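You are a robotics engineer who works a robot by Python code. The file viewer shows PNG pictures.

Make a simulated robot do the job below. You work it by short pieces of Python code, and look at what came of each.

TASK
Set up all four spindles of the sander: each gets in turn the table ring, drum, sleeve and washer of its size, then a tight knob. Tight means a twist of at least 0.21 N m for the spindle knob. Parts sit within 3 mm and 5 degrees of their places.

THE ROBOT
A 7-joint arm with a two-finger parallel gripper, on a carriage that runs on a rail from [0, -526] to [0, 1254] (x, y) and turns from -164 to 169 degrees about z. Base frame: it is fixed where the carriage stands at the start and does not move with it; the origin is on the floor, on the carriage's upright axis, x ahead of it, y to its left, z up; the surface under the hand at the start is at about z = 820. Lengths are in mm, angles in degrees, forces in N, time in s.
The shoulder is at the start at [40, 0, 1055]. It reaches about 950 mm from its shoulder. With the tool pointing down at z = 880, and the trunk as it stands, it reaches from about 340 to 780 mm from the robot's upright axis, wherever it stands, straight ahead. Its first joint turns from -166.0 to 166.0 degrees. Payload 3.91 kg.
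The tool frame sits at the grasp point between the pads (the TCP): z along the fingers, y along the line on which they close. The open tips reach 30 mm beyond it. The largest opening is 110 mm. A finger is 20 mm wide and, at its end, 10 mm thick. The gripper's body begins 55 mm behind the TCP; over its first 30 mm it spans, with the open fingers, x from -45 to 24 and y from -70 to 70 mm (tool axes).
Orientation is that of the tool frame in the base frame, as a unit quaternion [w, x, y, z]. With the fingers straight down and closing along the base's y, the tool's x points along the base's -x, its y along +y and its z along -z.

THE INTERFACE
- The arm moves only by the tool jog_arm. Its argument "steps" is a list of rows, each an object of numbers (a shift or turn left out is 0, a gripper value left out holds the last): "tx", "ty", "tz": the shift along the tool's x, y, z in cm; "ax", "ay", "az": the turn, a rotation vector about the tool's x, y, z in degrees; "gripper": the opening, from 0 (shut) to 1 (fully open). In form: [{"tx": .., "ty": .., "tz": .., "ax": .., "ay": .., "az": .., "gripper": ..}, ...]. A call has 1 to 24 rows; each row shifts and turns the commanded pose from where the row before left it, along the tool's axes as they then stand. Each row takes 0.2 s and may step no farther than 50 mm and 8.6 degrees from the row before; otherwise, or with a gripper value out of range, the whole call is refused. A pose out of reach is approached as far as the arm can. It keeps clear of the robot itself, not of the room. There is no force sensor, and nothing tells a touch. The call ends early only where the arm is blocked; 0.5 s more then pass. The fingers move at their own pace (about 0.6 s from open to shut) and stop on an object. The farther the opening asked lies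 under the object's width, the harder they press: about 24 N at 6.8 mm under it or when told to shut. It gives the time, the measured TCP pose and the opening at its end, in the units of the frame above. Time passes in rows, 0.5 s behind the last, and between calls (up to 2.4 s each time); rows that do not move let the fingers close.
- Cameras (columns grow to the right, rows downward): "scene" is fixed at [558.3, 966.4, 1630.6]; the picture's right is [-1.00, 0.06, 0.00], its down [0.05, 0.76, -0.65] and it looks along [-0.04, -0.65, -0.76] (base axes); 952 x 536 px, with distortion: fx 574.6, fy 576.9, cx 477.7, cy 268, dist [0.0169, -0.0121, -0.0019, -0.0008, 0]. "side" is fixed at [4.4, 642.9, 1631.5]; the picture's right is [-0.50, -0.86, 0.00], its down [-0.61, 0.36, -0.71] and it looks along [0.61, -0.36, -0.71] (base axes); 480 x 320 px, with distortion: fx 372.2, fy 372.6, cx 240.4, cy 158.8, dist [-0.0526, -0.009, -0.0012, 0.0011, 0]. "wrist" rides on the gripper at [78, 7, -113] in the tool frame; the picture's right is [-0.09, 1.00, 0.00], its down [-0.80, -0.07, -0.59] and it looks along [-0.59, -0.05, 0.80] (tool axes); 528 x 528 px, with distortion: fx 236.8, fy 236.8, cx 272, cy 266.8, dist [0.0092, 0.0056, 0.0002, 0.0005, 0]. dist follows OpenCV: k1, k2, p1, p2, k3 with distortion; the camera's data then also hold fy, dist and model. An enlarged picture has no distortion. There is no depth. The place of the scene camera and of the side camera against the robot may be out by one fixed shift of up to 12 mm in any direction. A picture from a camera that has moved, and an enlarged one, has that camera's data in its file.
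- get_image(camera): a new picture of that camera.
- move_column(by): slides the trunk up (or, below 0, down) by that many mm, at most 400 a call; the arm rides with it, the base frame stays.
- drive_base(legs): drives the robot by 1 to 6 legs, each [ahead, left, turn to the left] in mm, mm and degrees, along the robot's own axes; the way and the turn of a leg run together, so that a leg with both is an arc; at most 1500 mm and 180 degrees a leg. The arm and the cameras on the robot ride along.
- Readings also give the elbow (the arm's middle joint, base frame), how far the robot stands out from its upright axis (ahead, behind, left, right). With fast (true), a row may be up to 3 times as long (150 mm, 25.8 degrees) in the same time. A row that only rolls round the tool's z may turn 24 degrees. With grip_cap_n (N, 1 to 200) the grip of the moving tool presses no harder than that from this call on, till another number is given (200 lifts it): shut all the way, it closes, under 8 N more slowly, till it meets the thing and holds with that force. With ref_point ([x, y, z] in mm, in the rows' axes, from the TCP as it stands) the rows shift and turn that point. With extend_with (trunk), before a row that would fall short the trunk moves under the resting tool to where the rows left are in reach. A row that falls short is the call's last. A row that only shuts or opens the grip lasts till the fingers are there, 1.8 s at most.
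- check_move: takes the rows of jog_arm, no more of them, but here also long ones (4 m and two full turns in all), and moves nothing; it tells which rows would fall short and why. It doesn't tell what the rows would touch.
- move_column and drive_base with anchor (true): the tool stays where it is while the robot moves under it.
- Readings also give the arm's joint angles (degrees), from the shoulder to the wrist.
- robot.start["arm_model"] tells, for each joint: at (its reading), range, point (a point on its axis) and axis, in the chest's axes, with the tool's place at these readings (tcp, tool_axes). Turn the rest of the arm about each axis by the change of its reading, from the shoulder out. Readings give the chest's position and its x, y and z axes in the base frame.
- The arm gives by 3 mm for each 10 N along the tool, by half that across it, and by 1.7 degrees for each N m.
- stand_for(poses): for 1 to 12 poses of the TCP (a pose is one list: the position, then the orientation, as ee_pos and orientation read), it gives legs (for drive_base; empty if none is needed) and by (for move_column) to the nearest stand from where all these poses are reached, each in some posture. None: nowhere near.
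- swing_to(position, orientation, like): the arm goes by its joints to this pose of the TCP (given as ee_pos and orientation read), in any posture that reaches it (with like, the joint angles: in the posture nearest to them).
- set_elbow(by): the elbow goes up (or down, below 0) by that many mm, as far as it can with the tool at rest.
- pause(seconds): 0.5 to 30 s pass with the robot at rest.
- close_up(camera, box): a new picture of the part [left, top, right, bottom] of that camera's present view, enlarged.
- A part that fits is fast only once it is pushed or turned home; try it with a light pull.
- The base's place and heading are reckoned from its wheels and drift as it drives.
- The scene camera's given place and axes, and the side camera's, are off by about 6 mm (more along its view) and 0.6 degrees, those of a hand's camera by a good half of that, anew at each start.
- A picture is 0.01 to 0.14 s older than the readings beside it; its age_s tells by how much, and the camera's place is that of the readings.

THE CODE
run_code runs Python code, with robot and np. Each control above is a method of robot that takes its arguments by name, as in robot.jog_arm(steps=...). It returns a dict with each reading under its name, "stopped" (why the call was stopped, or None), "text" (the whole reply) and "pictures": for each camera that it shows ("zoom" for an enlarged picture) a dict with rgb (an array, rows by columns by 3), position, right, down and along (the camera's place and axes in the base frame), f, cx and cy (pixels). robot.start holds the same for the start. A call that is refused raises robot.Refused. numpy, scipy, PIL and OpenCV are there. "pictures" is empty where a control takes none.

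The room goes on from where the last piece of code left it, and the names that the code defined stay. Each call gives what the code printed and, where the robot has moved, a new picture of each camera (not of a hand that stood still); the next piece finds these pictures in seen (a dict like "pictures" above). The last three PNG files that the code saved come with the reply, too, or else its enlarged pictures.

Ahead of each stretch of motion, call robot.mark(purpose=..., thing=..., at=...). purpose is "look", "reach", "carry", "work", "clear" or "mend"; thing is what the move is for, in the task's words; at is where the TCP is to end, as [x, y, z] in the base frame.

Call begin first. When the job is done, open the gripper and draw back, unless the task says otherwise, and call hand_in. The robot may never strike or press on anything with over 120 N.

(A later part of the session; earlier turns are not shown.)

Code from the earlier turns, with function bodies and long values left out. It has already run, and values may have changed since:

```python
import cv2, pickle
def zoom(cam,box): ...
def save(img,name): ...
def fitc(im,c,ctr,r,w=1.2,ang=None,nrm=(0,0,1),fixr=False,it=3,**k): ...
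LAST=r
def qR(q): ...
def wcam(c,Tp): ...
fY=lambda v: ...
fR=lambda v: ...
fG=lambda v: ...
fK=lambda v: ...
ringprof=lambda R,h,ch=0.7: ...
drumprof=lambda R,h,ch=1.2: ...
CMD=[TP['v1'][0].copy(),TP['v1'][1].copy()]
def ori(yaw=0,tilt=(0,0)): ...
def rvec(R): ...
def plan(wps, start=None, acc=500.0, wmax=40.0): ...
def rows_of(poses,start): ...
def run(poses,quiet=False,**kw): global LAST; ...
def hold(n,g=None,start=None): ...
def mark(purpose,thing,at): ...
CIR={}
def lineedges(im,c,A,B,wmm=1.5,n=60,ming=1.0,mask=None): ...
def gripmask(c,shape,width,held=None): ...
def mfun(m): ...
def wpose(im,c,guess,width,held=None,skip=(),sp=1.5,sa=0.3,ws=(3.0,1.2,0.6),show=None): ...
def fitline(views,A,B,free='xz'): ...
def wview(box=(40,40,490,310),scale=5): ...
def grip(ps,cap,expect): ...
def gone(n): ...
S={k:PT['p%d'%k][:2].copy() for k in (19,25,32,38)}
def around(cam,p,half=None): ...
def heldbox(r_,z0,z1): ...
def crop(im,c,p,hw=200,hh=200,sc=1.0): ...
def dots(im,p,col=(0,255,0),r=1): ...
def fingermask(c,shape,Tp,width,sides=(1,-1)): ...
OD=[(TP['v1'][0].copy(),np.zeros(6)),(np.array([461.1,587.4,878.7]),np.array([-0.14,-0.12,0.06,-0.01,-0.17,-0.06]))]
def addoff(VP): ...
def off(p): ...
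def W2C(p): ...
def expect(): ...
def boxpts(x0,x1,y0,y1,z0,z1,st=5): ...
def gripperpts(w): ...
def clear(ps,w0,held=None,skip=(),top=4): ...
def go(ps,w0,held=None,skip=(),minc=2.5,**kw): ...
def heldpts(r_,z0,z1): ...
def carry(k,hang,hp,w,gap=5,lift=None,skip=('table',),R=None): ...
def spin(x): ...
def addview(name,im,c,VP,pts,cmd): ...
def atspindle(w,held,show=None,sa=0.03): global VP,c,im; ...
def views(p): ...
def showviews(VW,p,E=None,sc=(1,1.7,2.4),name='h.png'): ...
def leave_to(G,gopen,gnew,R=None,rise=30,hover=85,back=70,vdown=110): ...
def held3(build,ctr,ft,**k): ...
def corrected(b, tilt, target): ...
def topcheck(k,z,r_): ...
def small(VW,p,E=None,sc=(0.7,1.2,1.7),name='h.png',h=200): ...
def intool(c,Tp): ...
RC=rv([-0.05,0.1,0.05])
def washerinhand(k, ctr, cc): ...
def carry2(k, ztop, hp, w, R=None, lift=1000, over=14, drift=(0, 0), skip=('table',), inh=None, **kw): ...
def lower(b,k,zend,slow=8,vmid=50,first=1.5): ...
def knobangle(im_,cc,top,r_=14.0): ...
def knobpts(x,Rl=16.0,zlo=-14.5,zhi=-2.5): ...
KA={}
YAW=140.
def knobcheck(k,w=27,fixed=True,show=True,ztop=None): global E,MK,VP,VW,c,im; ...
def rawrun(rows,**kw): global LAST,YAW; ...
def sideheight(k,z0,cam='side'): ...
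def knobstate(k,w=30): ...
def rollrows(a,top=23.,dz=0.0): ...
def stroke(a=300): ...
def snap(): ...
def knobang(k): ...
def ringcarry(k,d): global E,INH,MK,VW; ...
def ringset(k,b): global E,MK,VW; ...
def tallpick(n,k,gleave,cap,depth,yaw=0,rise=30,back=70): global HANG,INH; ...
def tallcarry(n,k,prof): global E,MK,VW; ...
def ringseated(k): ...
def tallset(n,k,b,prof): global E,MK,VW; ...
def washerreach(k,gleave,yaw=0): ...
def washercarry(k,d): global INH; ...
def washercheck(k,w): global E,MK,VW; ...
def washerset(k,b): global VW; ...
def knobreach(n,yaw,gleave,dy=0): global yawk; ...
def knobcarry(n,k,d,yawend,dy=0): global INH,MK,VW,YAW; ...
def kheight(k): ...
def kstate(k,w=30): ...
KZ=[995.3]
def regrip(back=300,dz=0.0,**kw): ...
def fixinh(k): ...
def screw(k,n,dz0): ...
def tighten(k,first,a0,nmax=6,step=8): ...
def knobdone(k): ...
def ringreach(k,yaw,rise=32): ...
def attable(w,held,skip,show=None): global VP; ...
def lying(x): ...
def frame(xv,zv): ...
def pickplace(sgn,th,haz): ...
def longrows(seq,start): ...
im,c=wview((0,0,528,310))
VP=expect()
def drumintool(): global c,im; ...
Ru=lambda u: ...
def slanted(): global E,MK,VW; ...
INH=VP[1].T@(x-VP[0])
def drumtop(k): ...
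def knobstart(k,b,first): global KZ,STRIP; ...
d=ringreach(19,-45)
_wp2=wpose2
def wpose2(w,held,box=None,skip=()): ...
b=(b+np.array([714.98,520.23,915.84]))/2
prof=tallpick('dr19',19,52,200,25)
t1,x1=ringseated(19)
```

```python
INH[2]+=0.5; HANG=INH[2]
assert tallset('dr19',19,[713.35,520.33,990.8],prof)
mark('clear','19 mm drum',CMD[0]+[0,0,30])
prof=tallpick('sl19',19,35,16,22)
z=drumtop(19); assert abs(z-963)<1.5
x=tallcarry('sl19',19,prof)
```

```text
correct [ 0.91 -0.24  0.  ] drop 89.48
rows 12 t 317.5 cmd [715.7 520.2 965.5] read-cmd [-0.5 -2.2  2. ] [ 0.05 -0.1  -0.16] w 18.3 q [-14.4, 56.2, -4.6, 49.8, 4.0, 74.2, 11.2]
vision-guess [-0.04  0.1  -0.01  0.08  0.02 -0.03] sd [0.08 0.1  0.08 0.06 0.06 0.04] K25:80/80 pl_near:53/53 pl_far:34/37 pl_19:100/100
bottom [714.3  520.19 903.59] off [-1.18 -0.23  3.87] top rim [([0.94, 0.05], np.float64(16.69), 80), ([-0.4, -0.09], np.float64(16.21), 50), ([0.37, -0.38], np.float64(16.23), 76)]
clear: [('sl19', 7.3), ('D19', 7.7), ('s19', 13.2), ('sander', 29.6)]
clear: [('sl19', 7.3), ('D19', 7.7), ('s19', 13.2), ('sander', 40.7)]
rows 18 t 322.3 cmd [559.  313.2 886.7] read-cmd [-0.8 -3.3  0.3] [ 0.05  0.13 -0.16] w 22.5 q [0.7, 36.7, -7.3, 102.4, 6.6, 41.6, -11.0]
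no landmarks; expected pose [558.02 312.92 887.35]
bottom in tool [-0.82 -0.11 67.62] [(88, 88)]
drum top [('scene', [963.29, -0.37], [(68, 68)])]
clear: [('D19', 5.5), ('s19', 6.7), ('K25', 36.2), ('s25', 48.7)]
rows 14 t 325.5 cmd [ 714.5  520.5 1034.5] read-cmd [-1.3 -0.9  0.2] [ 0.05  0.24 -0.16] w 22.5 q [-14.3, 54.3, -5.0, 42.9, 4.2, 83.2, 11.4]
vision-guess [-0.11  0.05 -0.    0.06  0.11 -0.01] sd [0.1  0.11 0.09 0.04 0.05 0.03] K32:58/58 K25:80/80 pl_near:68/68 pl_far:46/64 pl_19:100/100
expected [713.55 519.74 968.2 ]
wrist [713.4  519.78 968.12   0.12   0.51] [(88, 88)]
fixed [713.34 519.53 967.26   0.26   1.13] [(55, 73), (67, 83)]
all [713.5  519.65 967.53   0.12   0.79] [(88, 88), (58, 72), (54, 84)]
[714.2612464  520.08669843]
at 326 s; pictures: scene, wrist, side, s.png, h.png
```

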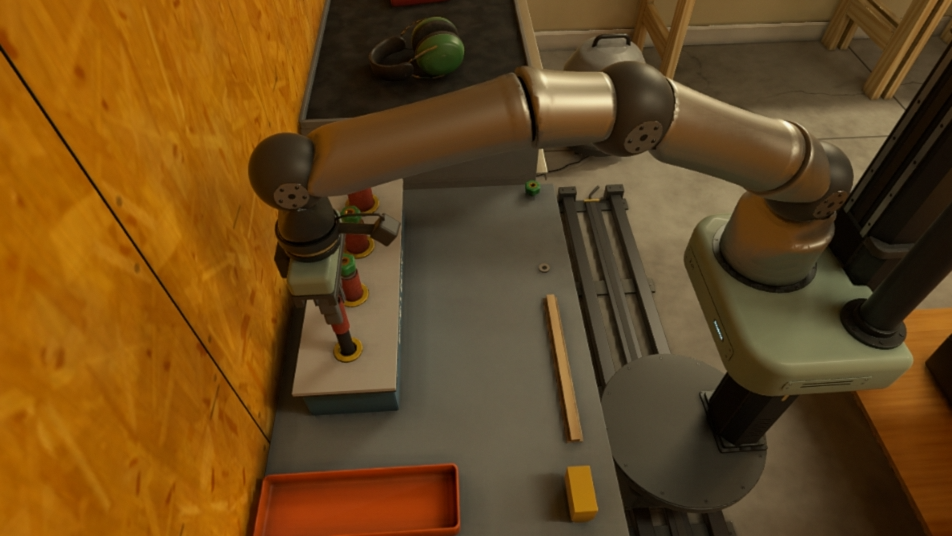

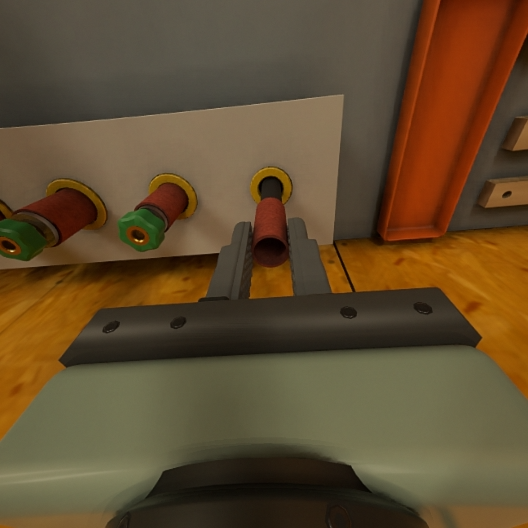

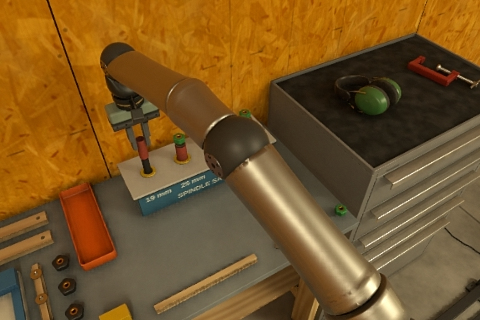

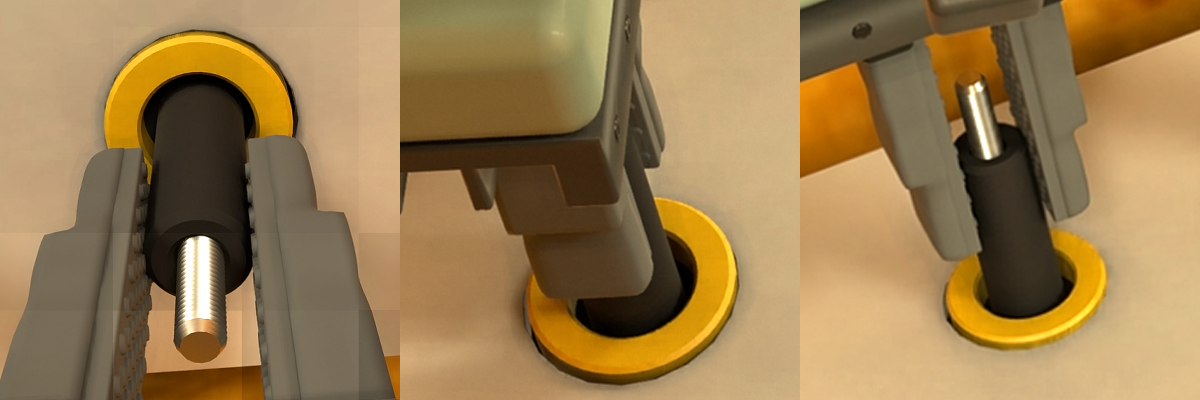

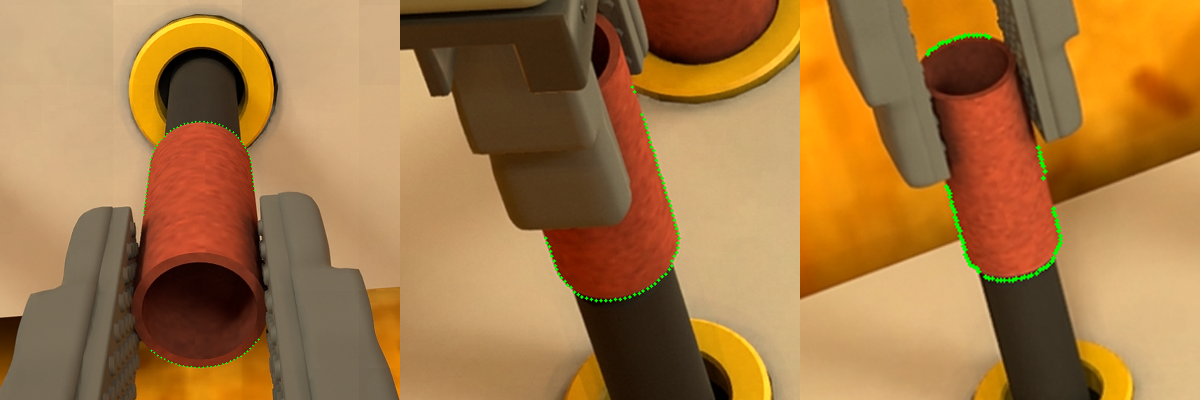

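```python
assert tallset('sl19',19,[713.6,519.68,967.9],prof)
mark('clear','19 mm sleeve',CMD[0]+[0,0,30])
d=washerreach(19,37)
assert np.abs(d).max()<3.5
f,x=washercarry(19,d)
```

```text
correct [0.66 0.41 0.  ] drop 66.58
rows 10 t 327.7 cmd [715.2 520.9 967.9] read-cmd [ 0.2 -2.7  2.9] [ 0.05  0.13 -0.16] w 22.5 q [-14.5, 56.1, -4.8, 49.7, 4.2, 74.6, 11.1]
vision-guess [-0.07  0.09  0.01  0.08  0.1  -0.03] sd [0.08 0.1  0.08 0.05 0.05 0.04] K25:80/80 pl_near:53/53 pl_far:23/39 pl_19:100/100
bottom [714.52 519.68 903.69] off [-1.26 -1.28  3.37] top rim [([0.38, -0.52], np.float64(23.34), 99), ([0.17, -0.74], np.float64(23.28), 56), ([-0.1, -0.75], np.float64(23.29), 84)]
clear: [('w19', 6.2), ('D19', 6.6), ('s19', 14.2), ('sander', 29.1)]
rows 19 t 332.1 cmd [396.3 312.6 851.3] read-cmd [-0.1 -1.9  1.4] [ 0.05  0.13 -0.16] w 32.6 q [3.1, 25.9, -6.7, 133.7, 8.3, 20.9, -16.3]
vision-guess [-0.13  0.04  0.37  0.01 -0.   -0.01] sd [0.37 0.1  0.67 0.07 0.08 0.05] w19:80/80 strip_a:34/34 strip_b:31/31
tcp [394.98 310.83 853.84] off [-1.31 -1.72  2.59  0.01 -0.07 -0.15]
washer [0.01 0.   0.  ] 19.13 120 to go [-0.07  1.91 -3.33]
rows 4 t 333.6 cmd [396.2 313.5 847.9] read-cmd [-0.6 -2.5  1.3] [ 0.05 -0.1  -0.16] w 18.3 q [3.0, 26.1, -6.6, 133.8, 8.3, 20.4, -16.2]
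vision-guess [-0.26 -0.    0.74  0.01 -0.   -0.01] sd [0.6  1.5  1.   0.08 0.08 0.07] strip_a:34/34 strip_b:31/31
tcp [395.   312.48 851.94] off [-1.22 -1.03  4.01  0.01 -0.07 -0.11]
washer top centre in tool [-0.04 -0.15 27.69] 19.15 107
clear: [('s19', 6.2), ('D19', 30.0), ('strip', 44.7), ('K25', 50.5)]
rows 16 t 337.3 cmd [ 715.4  520.7 1021.7] read-cmd [ 0.3 -1.5  0.7] [ 0.05 -0.1  -0.16] w 18.2 q [-14.8, 54.7, -6.0, 44.1, 5.0, 81.4, 11.0]
vision-guess [ 0.09  0.12 -0.02  0.06 -0.06 -0.01] sd [0.12 0.13 0.11 0.05 0.06 0.04] K32:11/13 K25:80/80 pl_near:65/65 pl_far:65/70 pl_19:100/100
expected top [714.96 520.05 996.26] wrist [714.97 520.09 996.26] 19.05 114
wrist [714.52 520.15 996.99  -0.07  -0.12] [(93, 94)]
fixed [714.48 519.84 996.49  -0.18  -0.34] [(22, 23), (73, 78)]
all [714.92 520.06 996.12  -0.02  -1.16] [(96, 96), (6, 16), (74, 77)]
[714.2612464  520.08669843]
at 337 s; pictures: scene, wrist, side, s.png, h.png
```

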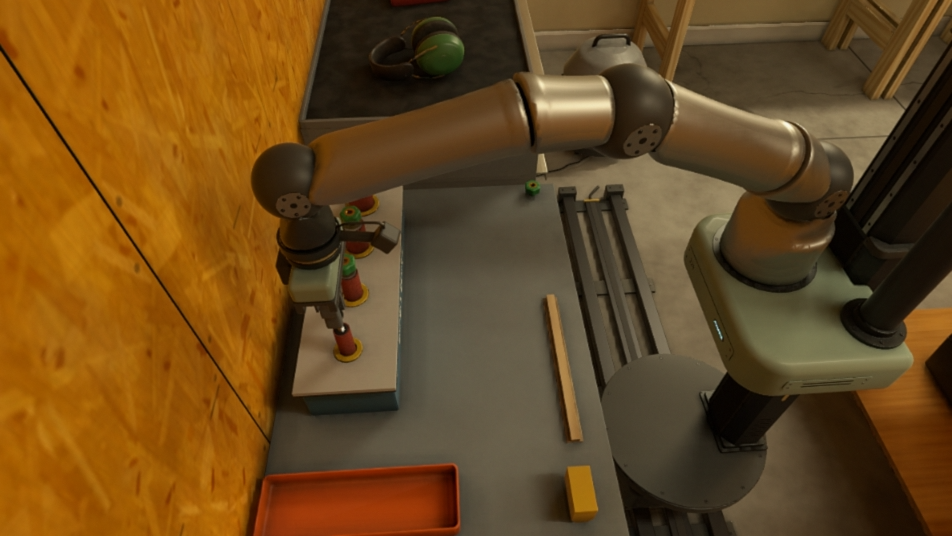

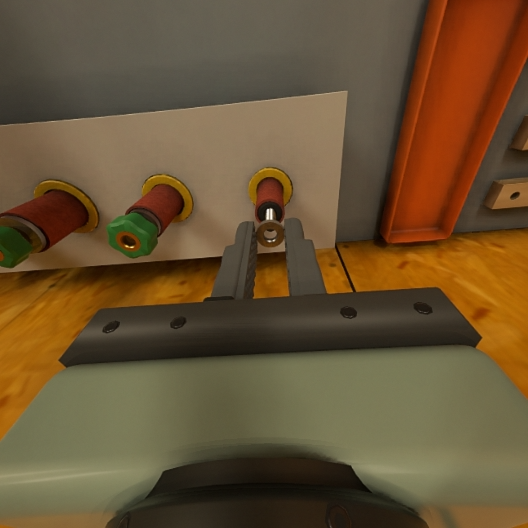

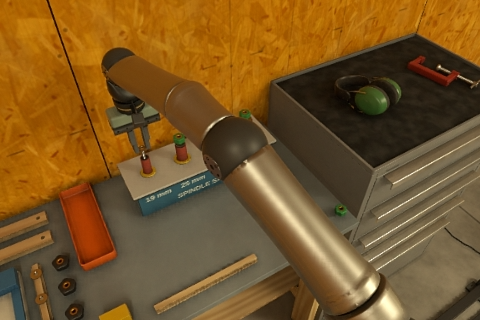

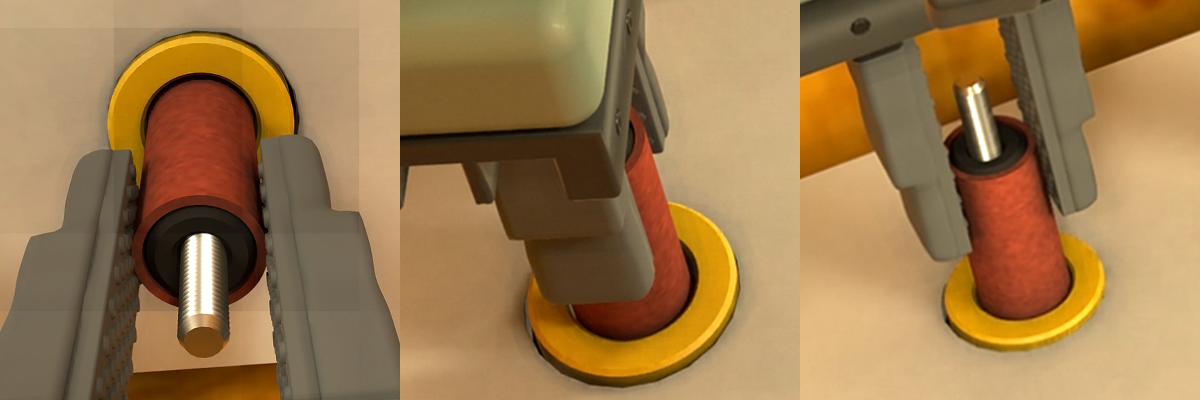

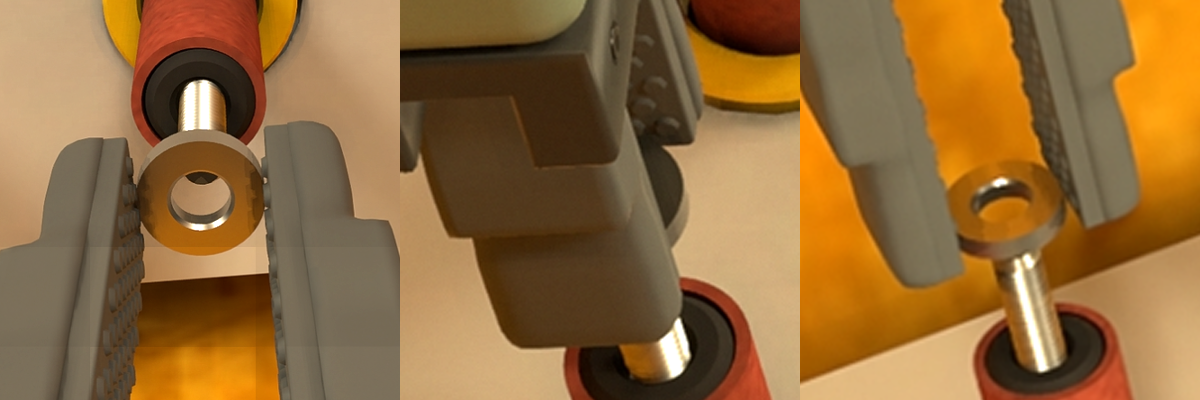

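```python
OD[:]=[o for o in OD if not(abs(o[0][0]-396.2)<1 and abs(o[0][2]-847.9)<1)]
assert washerset(19,[714.65,520.0,996.5])
mark('clear','19 mm washer',CMD[0]+[0,0,30])
d=knobreach('B',KA['B']-180,40,dy=10)
save(cv2.resize(np.clip(im[700:1450,900:1850]*1.4,0,255).astype(np.uint8),None,fx=0.45,fy=0.45,interpolation=cv2.INTER_AREA),'h.png')
```

```text
correct [-0.39  0.09  0.  ] drop 29.9
rows 7 t 338.9 cmd [715.  520.8 991.8] read-cmd [-0.5 -2.   0.3] [ 0.16 -0.1  -0.16] w 18.2 q [-14.9, 55.2, -5.9, 47.9, 5.0, 77.1, 10.8]
vision-guess [ 0.05  0.1  -0.04  0.07 -0.04 -0.01] sd [0.1  0.11 0.1  0.05 0.06 0.04] K25:80/80 pl_near:58/58 pl_far:47/56 pl_19:100/100
washer top [714.26 519.89 966.73] [0.18 0.01 0.  ] 19.41 76
every row is in reach 24
clear: [('kB', 5.4), ('D19', 8.3), ('cabinet', 12.2), ('s19', 15.8)]
rows 24 t 344.4 cmd [394.3 114.1 859.8] read-cmd [-2.3 -1.2  0.4] [ 0.13 -0.18 -0.23] w 44.3 q [15.2, 33.1, -24.8, 120.5, 26.3, 31.6, 33.3]
vision-guess [ 0.03  0.26  0.46 -0.   -0.   -0.  ] sd [0.11 0.47 0.79 0.08 0.08 0.08] kB:80/80
tcp [392.19 114.08 862.2 ] off [-2.1   0.03  2.36 -0.06  0.03 -0.01]
knob [ 0.01 -0.    0.  ] 16.06 120 to go [ 0.56 -0.46 -1.89]
at 344 s; pictures: scene, wrist, side, s.png, h.png
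```

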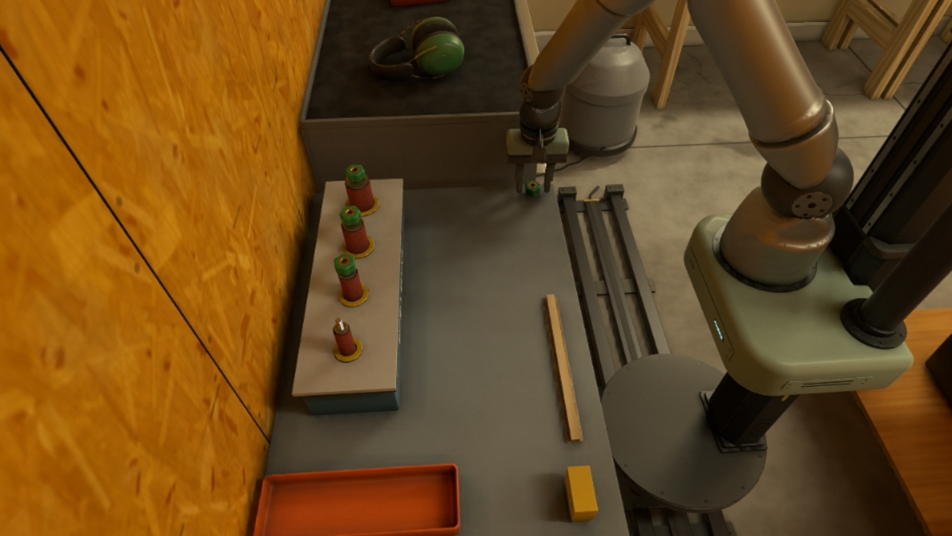

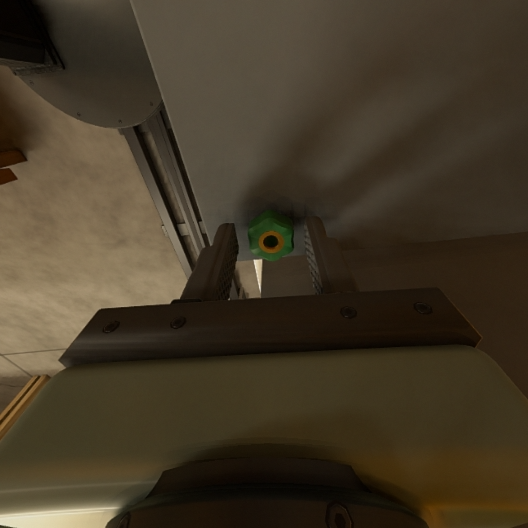

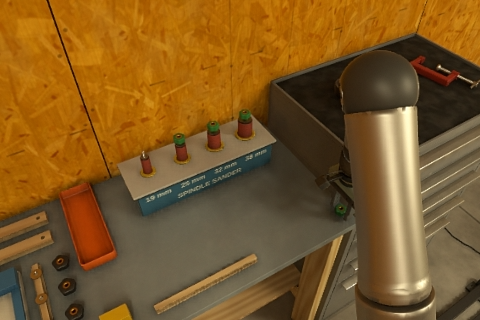

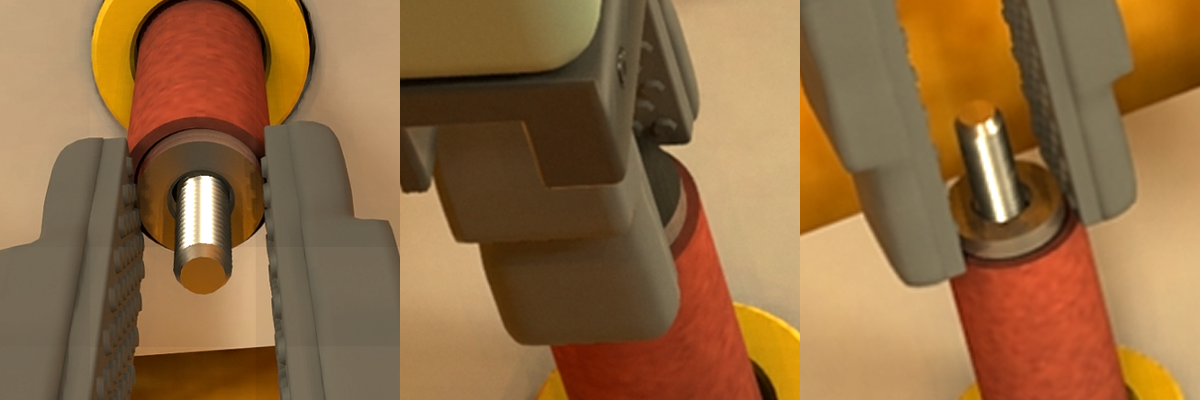

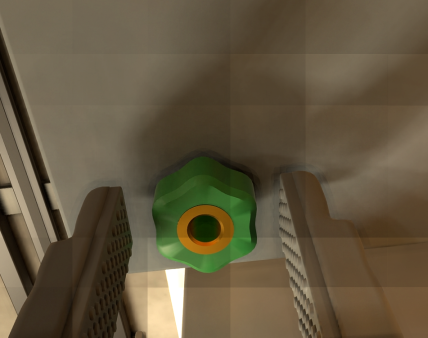

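```python
top=knobcarry('B',19,d,125.,dy=20)
print(LAST['gripper_width'])
```

```text
rows 3 t 345.9 cmd [394.8 113.6 858. ] read-cmd [-2.5 -1.6  0.1] [-0.19 -0.18 -0.07] w 29.8 q [15.1, 33.5, -24.7, 120.4, 26.3, 31.1, 33.4]
no landmarks; expected pose [392.91 113.48 859.74]
knob top in tool [ 0.5  -0.07 16.43] 16.06 120
30
clear: [('s19', 3.4), ('cabinet', 12.6), ('D19', 23.1), ('K25', 37.8)]
rows 15 t 349.4 cmd [ 530.8  297.  1028.2] read-cmd [-1.  -2.6  0.5] [ 0.12  0.25 -0.04] w 29.8 q [2.9, 21.2, -6.9, 101.6, 3.1, 57.6, -23.7]
rows 15 t 352.8 cmd [ 714.9  520.9 1028.7] read-cmd [-0.4 -2.5  0.5] [ 0.21  0.2  -0.33] w 29.8 q [-6.7, 55.2, 15.7, 43.2, -12.8, 83.0, -106.8]
vision-guess [-0.01  0.03  0.04  0.    0.08  0.01] sd [0.09 0.11 0.14 0.06 0.02 0.05] K25:80/80 strip_a:69/69 strip_b:64/64 pl_near:46/46 pl_far:38/38 pl_19:37/37
top by wrist [ 714.21  519.47 1013.78] 16.06 120 spindle [714.26 520.09]
   [ 714.21  519.48 1013.78] 16.07 120
   [ 714.45  518.92 1013.78] 16.02 120
   [ 714.71  519.22 1013.78] 15.73 99
29.8
at 353 s; pictures: scene, wrist, side, h.png
```

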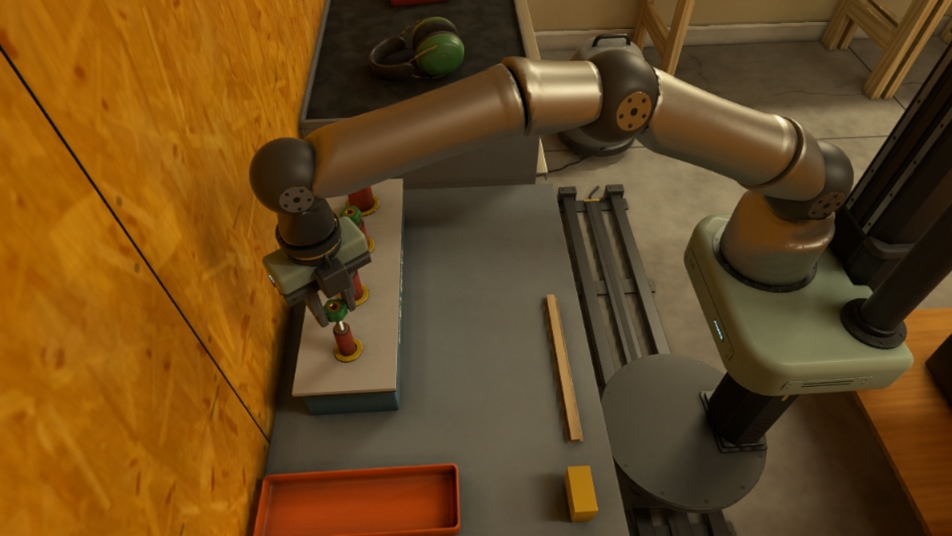

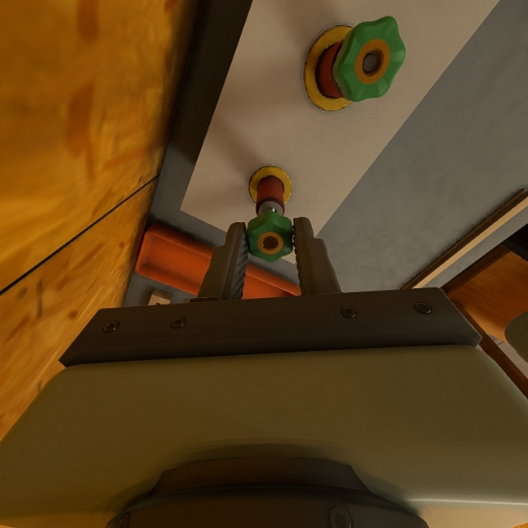

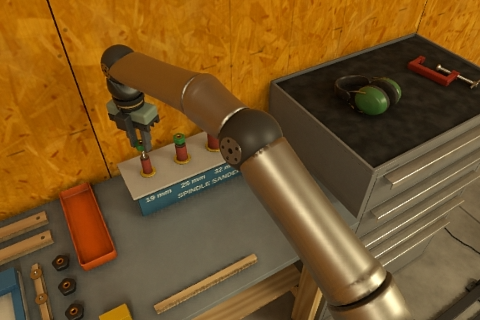

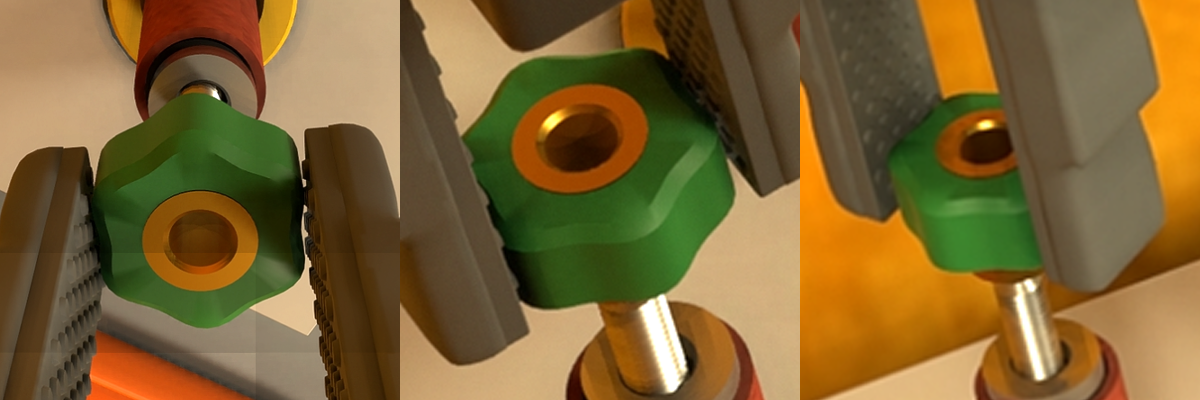

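```python
oz=knobstart(19,[714.25,519.3,1014.0],275)
screw(19,3,-max(oz-1.2,0))
regrip(); STRIP=[]
wpose2(30,heldbox(17,14,41)); kheight(19); fixinh(19); print(INH,np.round(VP[0],2)); a0=knobang(19); snap()
print('left',(KZ[0]-990.22)/1.25*360); save(np.hstack(STRIP),'h.png')
```

```text
correct [0.01 0.79 0.  ] drop 21.0
rows 6 t 354.1 cmd [ 714.9  521.7 1007.7] read-cmd [-0.  -1.9  3.2] [ 0.1   0.   -0.49] w 30.1 q [-6.6, 55.5, 15.6, 45.6, -12.9, 80.3, -106.4]
vision-guess [-0.01  0.05  0.07  0.03  0.11  0.02] sd [0.09 0.1  0.12 0.06 0.02 0.05] K25:80/80 strip_a:55/55 strip_b:49/49 pl_near:44/44 pl_far:37/37 pl_19:44/44
  off [-0.97 -1.05  3.71] tcp [ 713.94  520.67 1011.4 ] LAG -0.41
   lobe angle in hand [[0.76, -0.5, 15.1, 0.9], [0.98, -1.5, 14.9, 0.9]]
   knob top [(99, 995.16, 'side'), (120, 995.41, 'scene')]
centre by [ 0.67  0.07 -0.  ]
rows 14 t 357.3 yaw -150.0 cmd [ 715.2  521.1 1007.7] read-cmd [-1.3 -1.9  1.1] [-0.12  0.09 -0.03] w 30.0 q [-23.7, 57.3, -29.9, 45.9, 25.1, 81.7, 152.8]
vision-guess [-0.19 -0.12  0.06 -0.05  0.08  0.01] sd [0.16 0.15 0.18 0.07 0.07 0.04] K32:32/32 K25:22/22 pl_near:0/6 pl_far:75/75 pl_19:100/100
  off [-1.4  -1.33  2.98] tcp [ 713.84  519.81 1010.68] LAG 0.55
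   lobe angle in hand [[0.74, -0.5, 15.1, 0.9], [0.96, -1.5, 15.0, 0.9]]
   knob top [(102, 994.24, 'side')]
rows 18 t 362.0 yaw 150.0 cmd [ 715.2  521.1 1009.5] read-cmd [-0.3 -2.   1.8] [-0.28 -0.01 -0.18] w 30.2 q [-5.0, 56.0, 20.1, 45.6, -17.0, 80.7, -130.2]
rows 15 t 365.4 yaw -150.0 cmd [ 715.2  521.1 1008.4] read-cmd [-0.2 -2.3  1.1] [ 0.13  0.04 -0.25] w 30.2 q [-23.4, 57.4, -29.3, 45.5, 24.8, 81.8, 153.3]
   knob top [(94, 993.19, 'side')]
rows 18 t 370.3 yaw 150.0 cmd [ 715.2  521.1 1008.4] read-cmd [-0.4 -2.5  0.9] [-0.03  0.04 -0.18] w 30.2 q [-4.7, 56.1, 20.6, 45.8, -17.3, 80.4, -130.0]
rows 15 t 373.7 yaw -150.0 cmd [ 715.2  521.1 1007.4] read-cmd [-0.4 -1.6  0.5] [-0.03 -0.24 -0.25] w 30.2 q [-23.7, 57.2, -29.6, 46.3, 24.8, 81.1, 153.1]
   knob top [(95, 992.13, 'side')]
rows 18 t 378.2 yaw 150.0 cmd [ 715.2  521.1 1007.4] read-cmd [-0.5 -1.7  0.2] [-0.2  -0.15 -0.07] w 30.2 q [-4.6, 56.0, 21.0, 46.2, -17.8, 80.2, -129.8]
rows 15 t 381.6 yaw -150.0 cmd [ 715.2  521.1 1006.4] read-cmd [-0.  -1.6 -0.4] [ 0.05 -0.1  -0.03] w 30.2 q [-24.2, 57.4, -31.0, 46.4, 26.0, 81.3, 152.5]
   knob top [(100, 991.09, 'side')]
rows 18 t 385.9 yaw 150.0 cmd [ 715.2  521.1 1006.4] read-cmd [ 0.3 -1.7  0. ] [-0.2  -0.15 -0.07] w 30.0 q [-4.3, 56.1, 21.6, 46.1, -18.3, 80.3, -129.6]
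vision-guess [ 0.04 -0.12 -0.03 -0.07 -0.08 -0.03] sd [0.11 0.11 0.11 0.06 0.05 0.05] K25:80/80 pl_near:50/50 pl_far:40/40 pl_19:63/63
   knob top [(119, 991.07, 'side'), (102, 991.21, 'scene')]
[ 0.         0.        16.9387687] [ 714.76  519.64 1008.01]
   lobe angle in hand [[0.81, -0.5, 15.1, 0.9], [0.97, -1.0, 15.0, 0.9]]
left 244.80000000000652
at 386 s; pictures: scene, wrist, side, h.png
```

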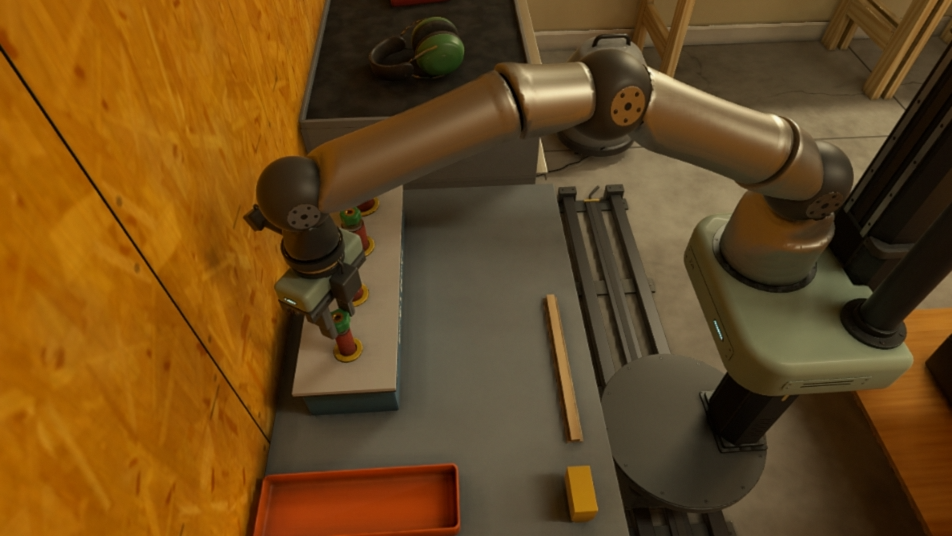

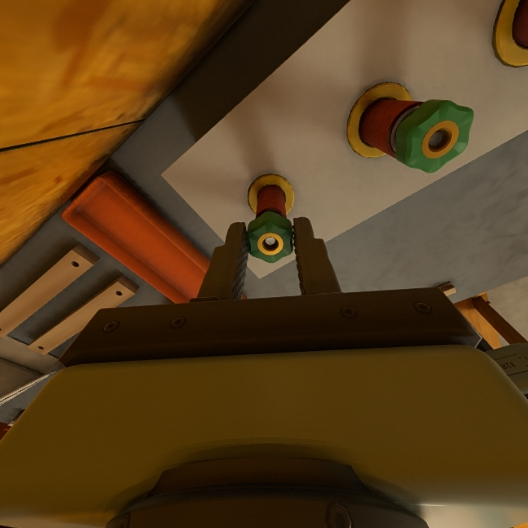

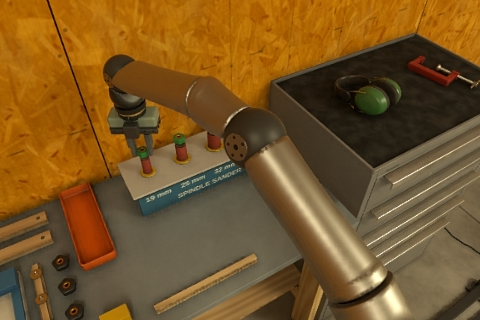

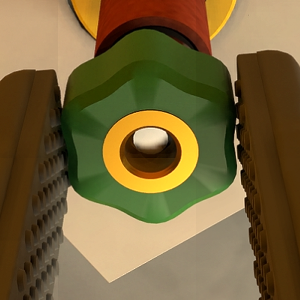

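```python
stroke(280); KZ[0]-=280/360*1.25; st=kstate(19)
for i in range(5):
    rl=rvec(qR(LAST['orientation'])@CMD[1].T)[2]
    if (st['lag']>1.3 and rl>0.6) or rl>0.95 or LAST['joint angles'][6]>163: break
    rawrun(rollrows(8)); st=kstate(19)
save(np.hstack(STRIP[-4:]),'h.png')
```

```text
rows 15 t 389.3 yaw -130.0 cmd [ 715.2  521.1 1005.4] read-cmd [ 0.2 -1.4  0.1] [ 0.15 -0.05  0.36] w 29.9 q [-22.9, 57.0, -27.3, 46.2, 23.1, 80.9, 133.1]
vision-guess [ 0.04  0.09 -0.18 -0.   -0.08  0.01] sd [0.12 0.13 0.25 0.07 0.04 0.04] strip_a:41/41 strip_b:37/37 pl_near:25/25 pl_far:63/63 pl_19:100/100
  off [-0.61 -0.38  1.39] tcp [ 714.62  520.76 1006.77] LAG 1.06
   lobe angle in hand [[0.88, -1.0, 15.1, 0.9], [0.96, -1.5, 14.9, 0.9]]
   knob top [(93, 990.38, 'scene')]
rows 1 t 389.8 yaw -138.0 cmd [ 715.2  521.1 1005.4] read-cmd [ 0.3 -1.4  0.1] [ 0.2  -0.17  0.4 ] w 30.1 q [-23.3, 57.1, -28.6, 46.2, 24.2, 81.0, 140.7]
vision-guess [ 0.18  0.06 -0.09 -0.04 -0.01  0.  ] sd [0.16 0.12 0.21 0.04 0.08 0.02] pl_near:26/26 pl_far:98/98 pl_38:23/23 pl_19:100/100
  off [-0.44 -0.24  1.35] tcp [ 714.79  520.9  1006.73] LAG 1.22
   lobe angle in hand [[0.86, 3.0, 15.1, 0.9], [0.96, 3.0, 15.0, 0.9]]
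   knob top [(88, 990.09, 'side')]
rows 1 t 390.3 yaw -146.0 cmd [ 715.2  521.1 1005.4] read-cmd [ 0.4 -1.3  0.1] [-0.09 -0.02  0.25] w 29.6 q [-23.8, 57.5, -30.0, 45.9, 25.1, 81.4, 148.7]
vision-guess [-0.29 -0.47  0.29 -0.02  0.02  0.01] sd [0.16 0.18 0.48 0.08 0.08 0.04] pl_near:15/16 pl_far:80/81 pl_19:100/100
  off [-0.34 -0.92  1.59] tcp [ 714.89  520.22 1006.97] LAG 0.92
   lobe angle in hand [[0.88, 11.0, 15.1, 0.9], [0.98, 11.0, 14.9, 0.9]]
   knob top [(97, 990.15, 'side')]
rows 1 t 390.8 yaw -154.0 cmd [ 715.2  521.1 1005.4] read-cmd [ 0.7 -0.9 -1.1] [-0.11  0.1   0.44] w 29.5 q [-24.2, 57.8, -31.1, 45.8, 26.1, 81.7, 156.0]
vision-guess [-0.23 -0.02  0.01 -0.11  0.16  0.03] sd [0.13 0.11 0.13 0.04 0.06 0.03] K32:80/80 K25:26/26 pl_far:67/68 pl_38:12/12 pl_19:100/100
  off [-0.18 -0.52  2.08] tcp [ 715.06  520.62 1007.46] LAG 1.13
   lobe angle in hand [[0.86, 13.5, 15.0, 0.9], [0.98, 13.5, 14.9, 0.9]]
   knob top [(98, 990.17, 'side')]
rows 1 t 391.3 yaw -162.0 cmd [ 715.2  521.1 1005.4] read-cmd [ 0.6 -1.1 -1.1] [0.01 0.13 0.95] w 29.5 q [-24.5, 57.9, -32.2, 45.8, 27.1, 81.8, 163.3]
vision-guess [-0.19  0.04 -0.02  0.    0.11 -0.  ] sd [0.14 0.11 0.11 0.05 0.07 0.04] K32:12/26 K25:70/70 pl_near:23/32 pl_far:60/60 pl_19:100/100
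  off [-0.35 -0.85  1.97] tcp [ 714.88  520.29 1007.35] LAG 1.51
   lobe angle in hand [[0.87, 16.0, 15.1, 0.9], [0.98, 16.0, 14.9, 0.9]]
   knob top [(117, 990.17, 'side')]
at 391 s; pictures: scene, wrist, side, h.png
```

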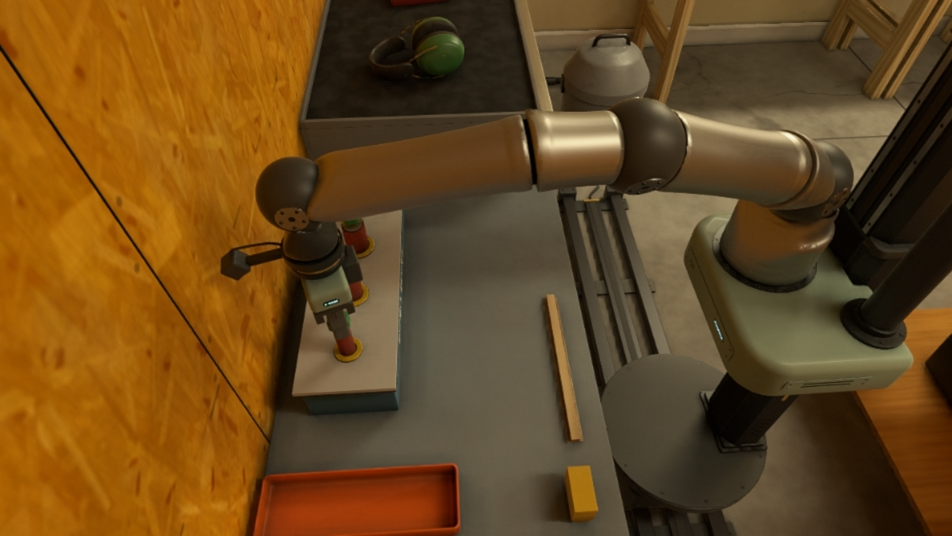

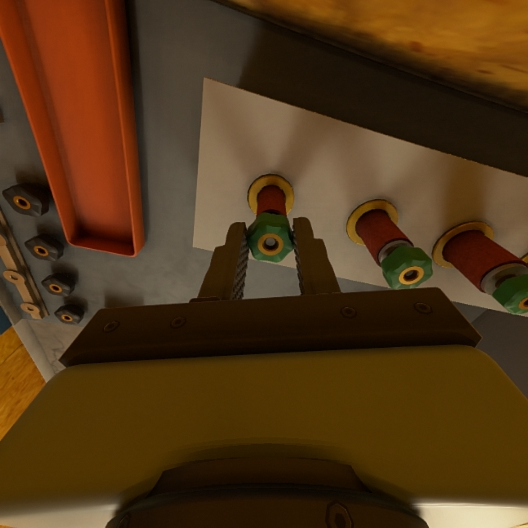

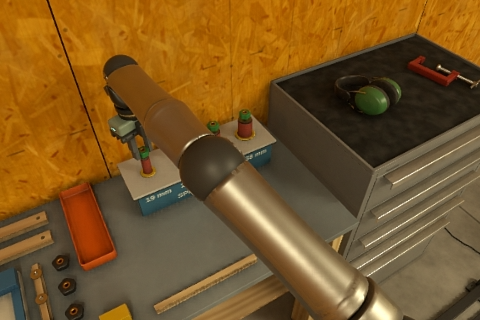

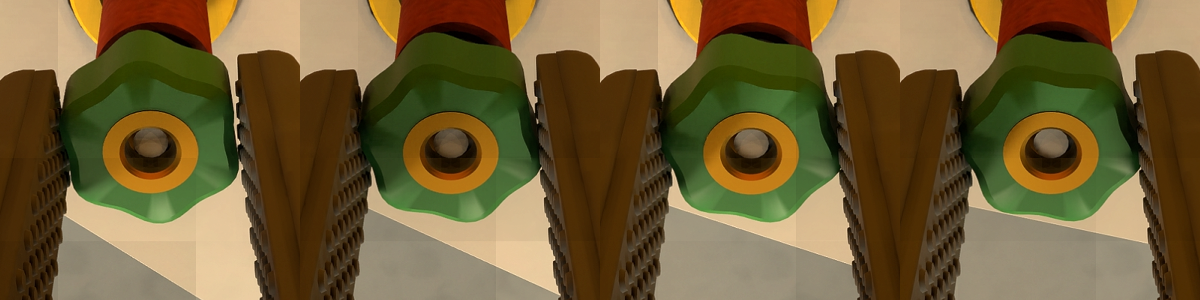

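```python
st=knobdone(19)
p0=CMD[0].copy(); end=np.array([520,470,1100.]); Y=lambda u:RC@ori(YAW*(1-u)+(-60)*u)
mark('clear','sander',end)
ps=plan([dict(p=p0+[0,0,40],v=120,r=15),dict(p=p0+[-70,-10,62],R=Y(0.3),g=110,r=35),dict(p=end,R=Y(1))],wmax=42)
r=go(ps,44,skip=('table',))
tiles=[]
for k in (19,25,32,38):
    KZ=[990.2]; print(k,end=' '); kheight(k); ringseated(k)
    ii,cc=around('scene',[*S[k],950])
    f=fitc(ii,cc,[*S[k],967.1],k/2,w=1.0,ang=np.arange(20,190,2.),fixr=True); print('   washer top offset',None if f is None else (np.round(f['c'][:2]-S[k],2),f['inl']))
    tiles.append(crop(ii,cc,[*S[k],948],150,230,1.25))
save(np.hstack(tiles)*1.5,'h.png')
zz=zoom('side',[115,100,285,213]); save(cv2.resize(zz['rgb'],None,fx=1.8,fy=1.8,interpolation=cv2.INTER_CUBIC)*1.3,'s.png')
a=robot.start['pictures']['scene']['rgb']; b=robot.get_image(camera='side')['pictures']['side']['rgb']
save(np.hstack([robot.start['pictures']['side']['rgb'],b]),'r.png')
```

```text
rows 1 t 391.8 yaw -162.0 cmd [ 715.2  521.1 1005.4] read-cmd [ 0.7 -1.2 -1.1] [ 0.03  0.01 -0.1 ] w 44.2 q [-24.6, 58.0, -32.4, 45.8, 27.2, 81.9, 164.2]
vision-guess [-0.16  0.03 -0.05  0.04  0.12 -0.01] sd [0.13 0.11 0.11 0.05 0.07 0.04] K25:80/80 pl_near:30/32 pl_far:60/60 pl_19:100/100
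  off [-0.28 -1.14  2.  ] tcp [ 714.96  520.   1007.38] LAG -0.0
   lobe angle in hand [[0.88, 17.0, 15.0, 0.9], [0.98, 17.0, 14.9, 0.9]]
   knob top [(120, 990.16, 'side')]
clear: [('K19', 5.7), ('wall', 10.9), ('D19', 16.2), ('s19', 17.7)]
rows 16 t 395.5 cmd [ 520.  470. 1100.] read-cmd [ 0.3 -1.4 -0.1] [ 0.11 -0.   -0.15] w 110.1 q [-27.9, 17.5, -19.9, 96.0, 6.4, 67.8, 66.8]
19    knob top [(120, 990.19, 'side'), (120, 990.4, 'scene')]
ring 19 top z, dx [911.63  -0.25] [(72, 101)]
   washer top offset (array([-0.46, -0.46]), 57)
25    knob top [(120, 990.3, 'scene')]
ring 25 top z, dx [911.55  -0.28] [(79, 118)]
   washer top offset (array([ 0.03, -0.64]), 70)
32    knob top [(120, 990.23, 'scene')]
ring 32 top z, dx [911.84  -0.46] [(68, 99)]
   washer top offset (array([ 0.23, -0.41]), 71)
38    knob top [(97, 990.33, 'side'), (120, 990.21, 'scene')]
ring 38 top z, dx [912.03  -0.59] [(67, 106)]
   washer top offset (array([-0.25, -0.79]), 81)
at 395 s; pictures: scene, wrist, side, h.png, s.png, r.png
```

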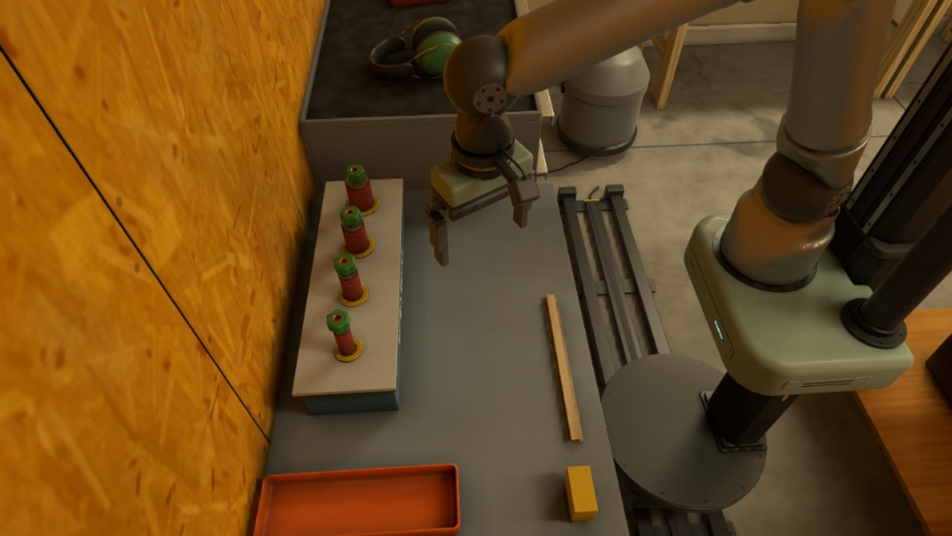

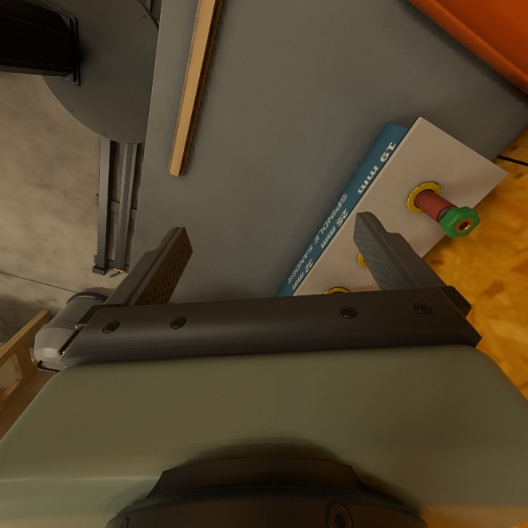

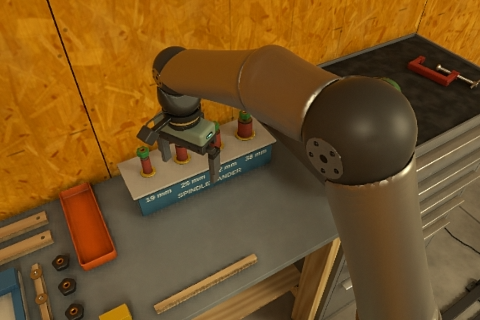

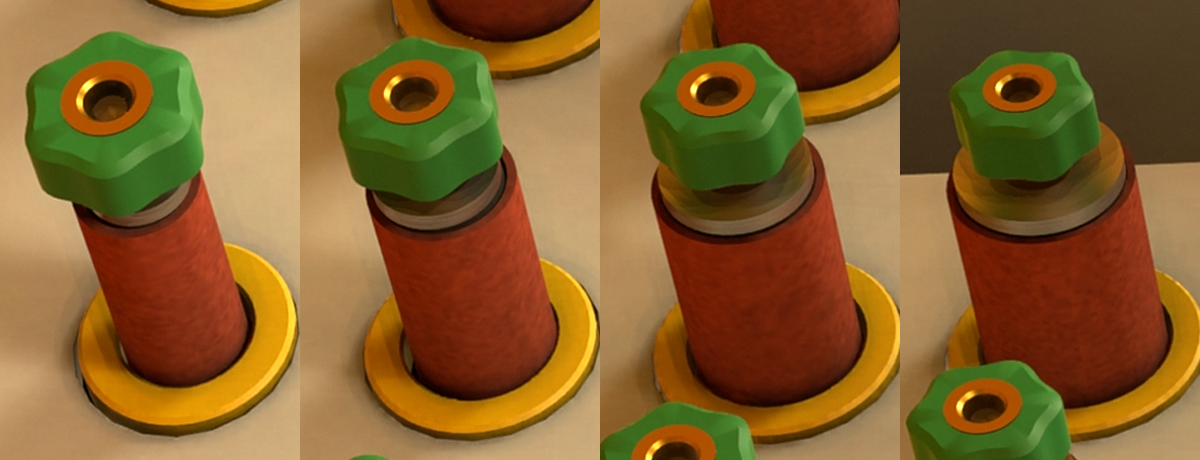

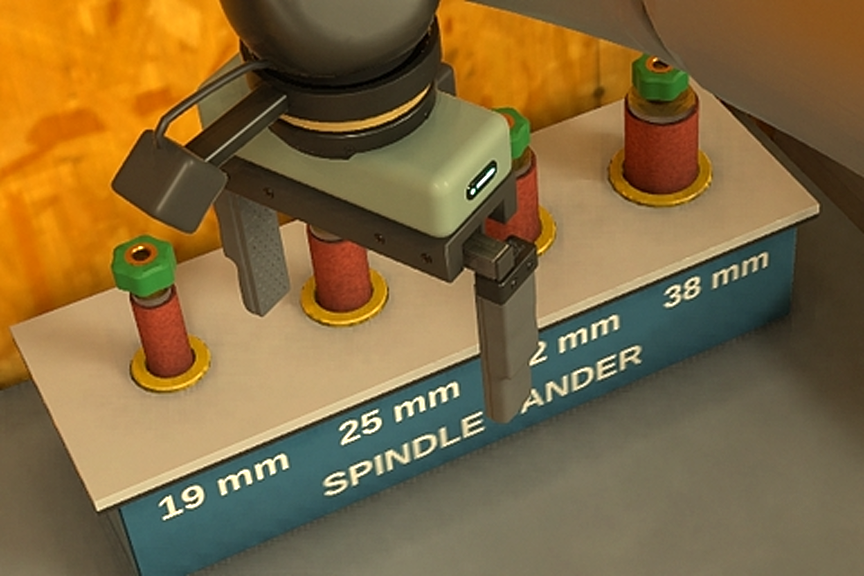

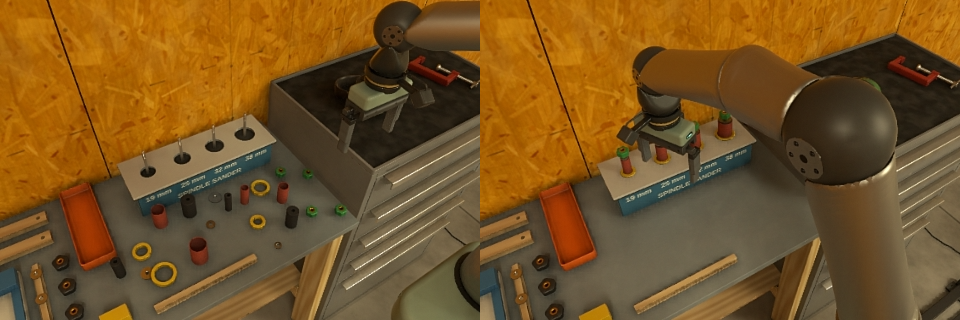

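Request:
hand_in()

```text
Handed in.
```

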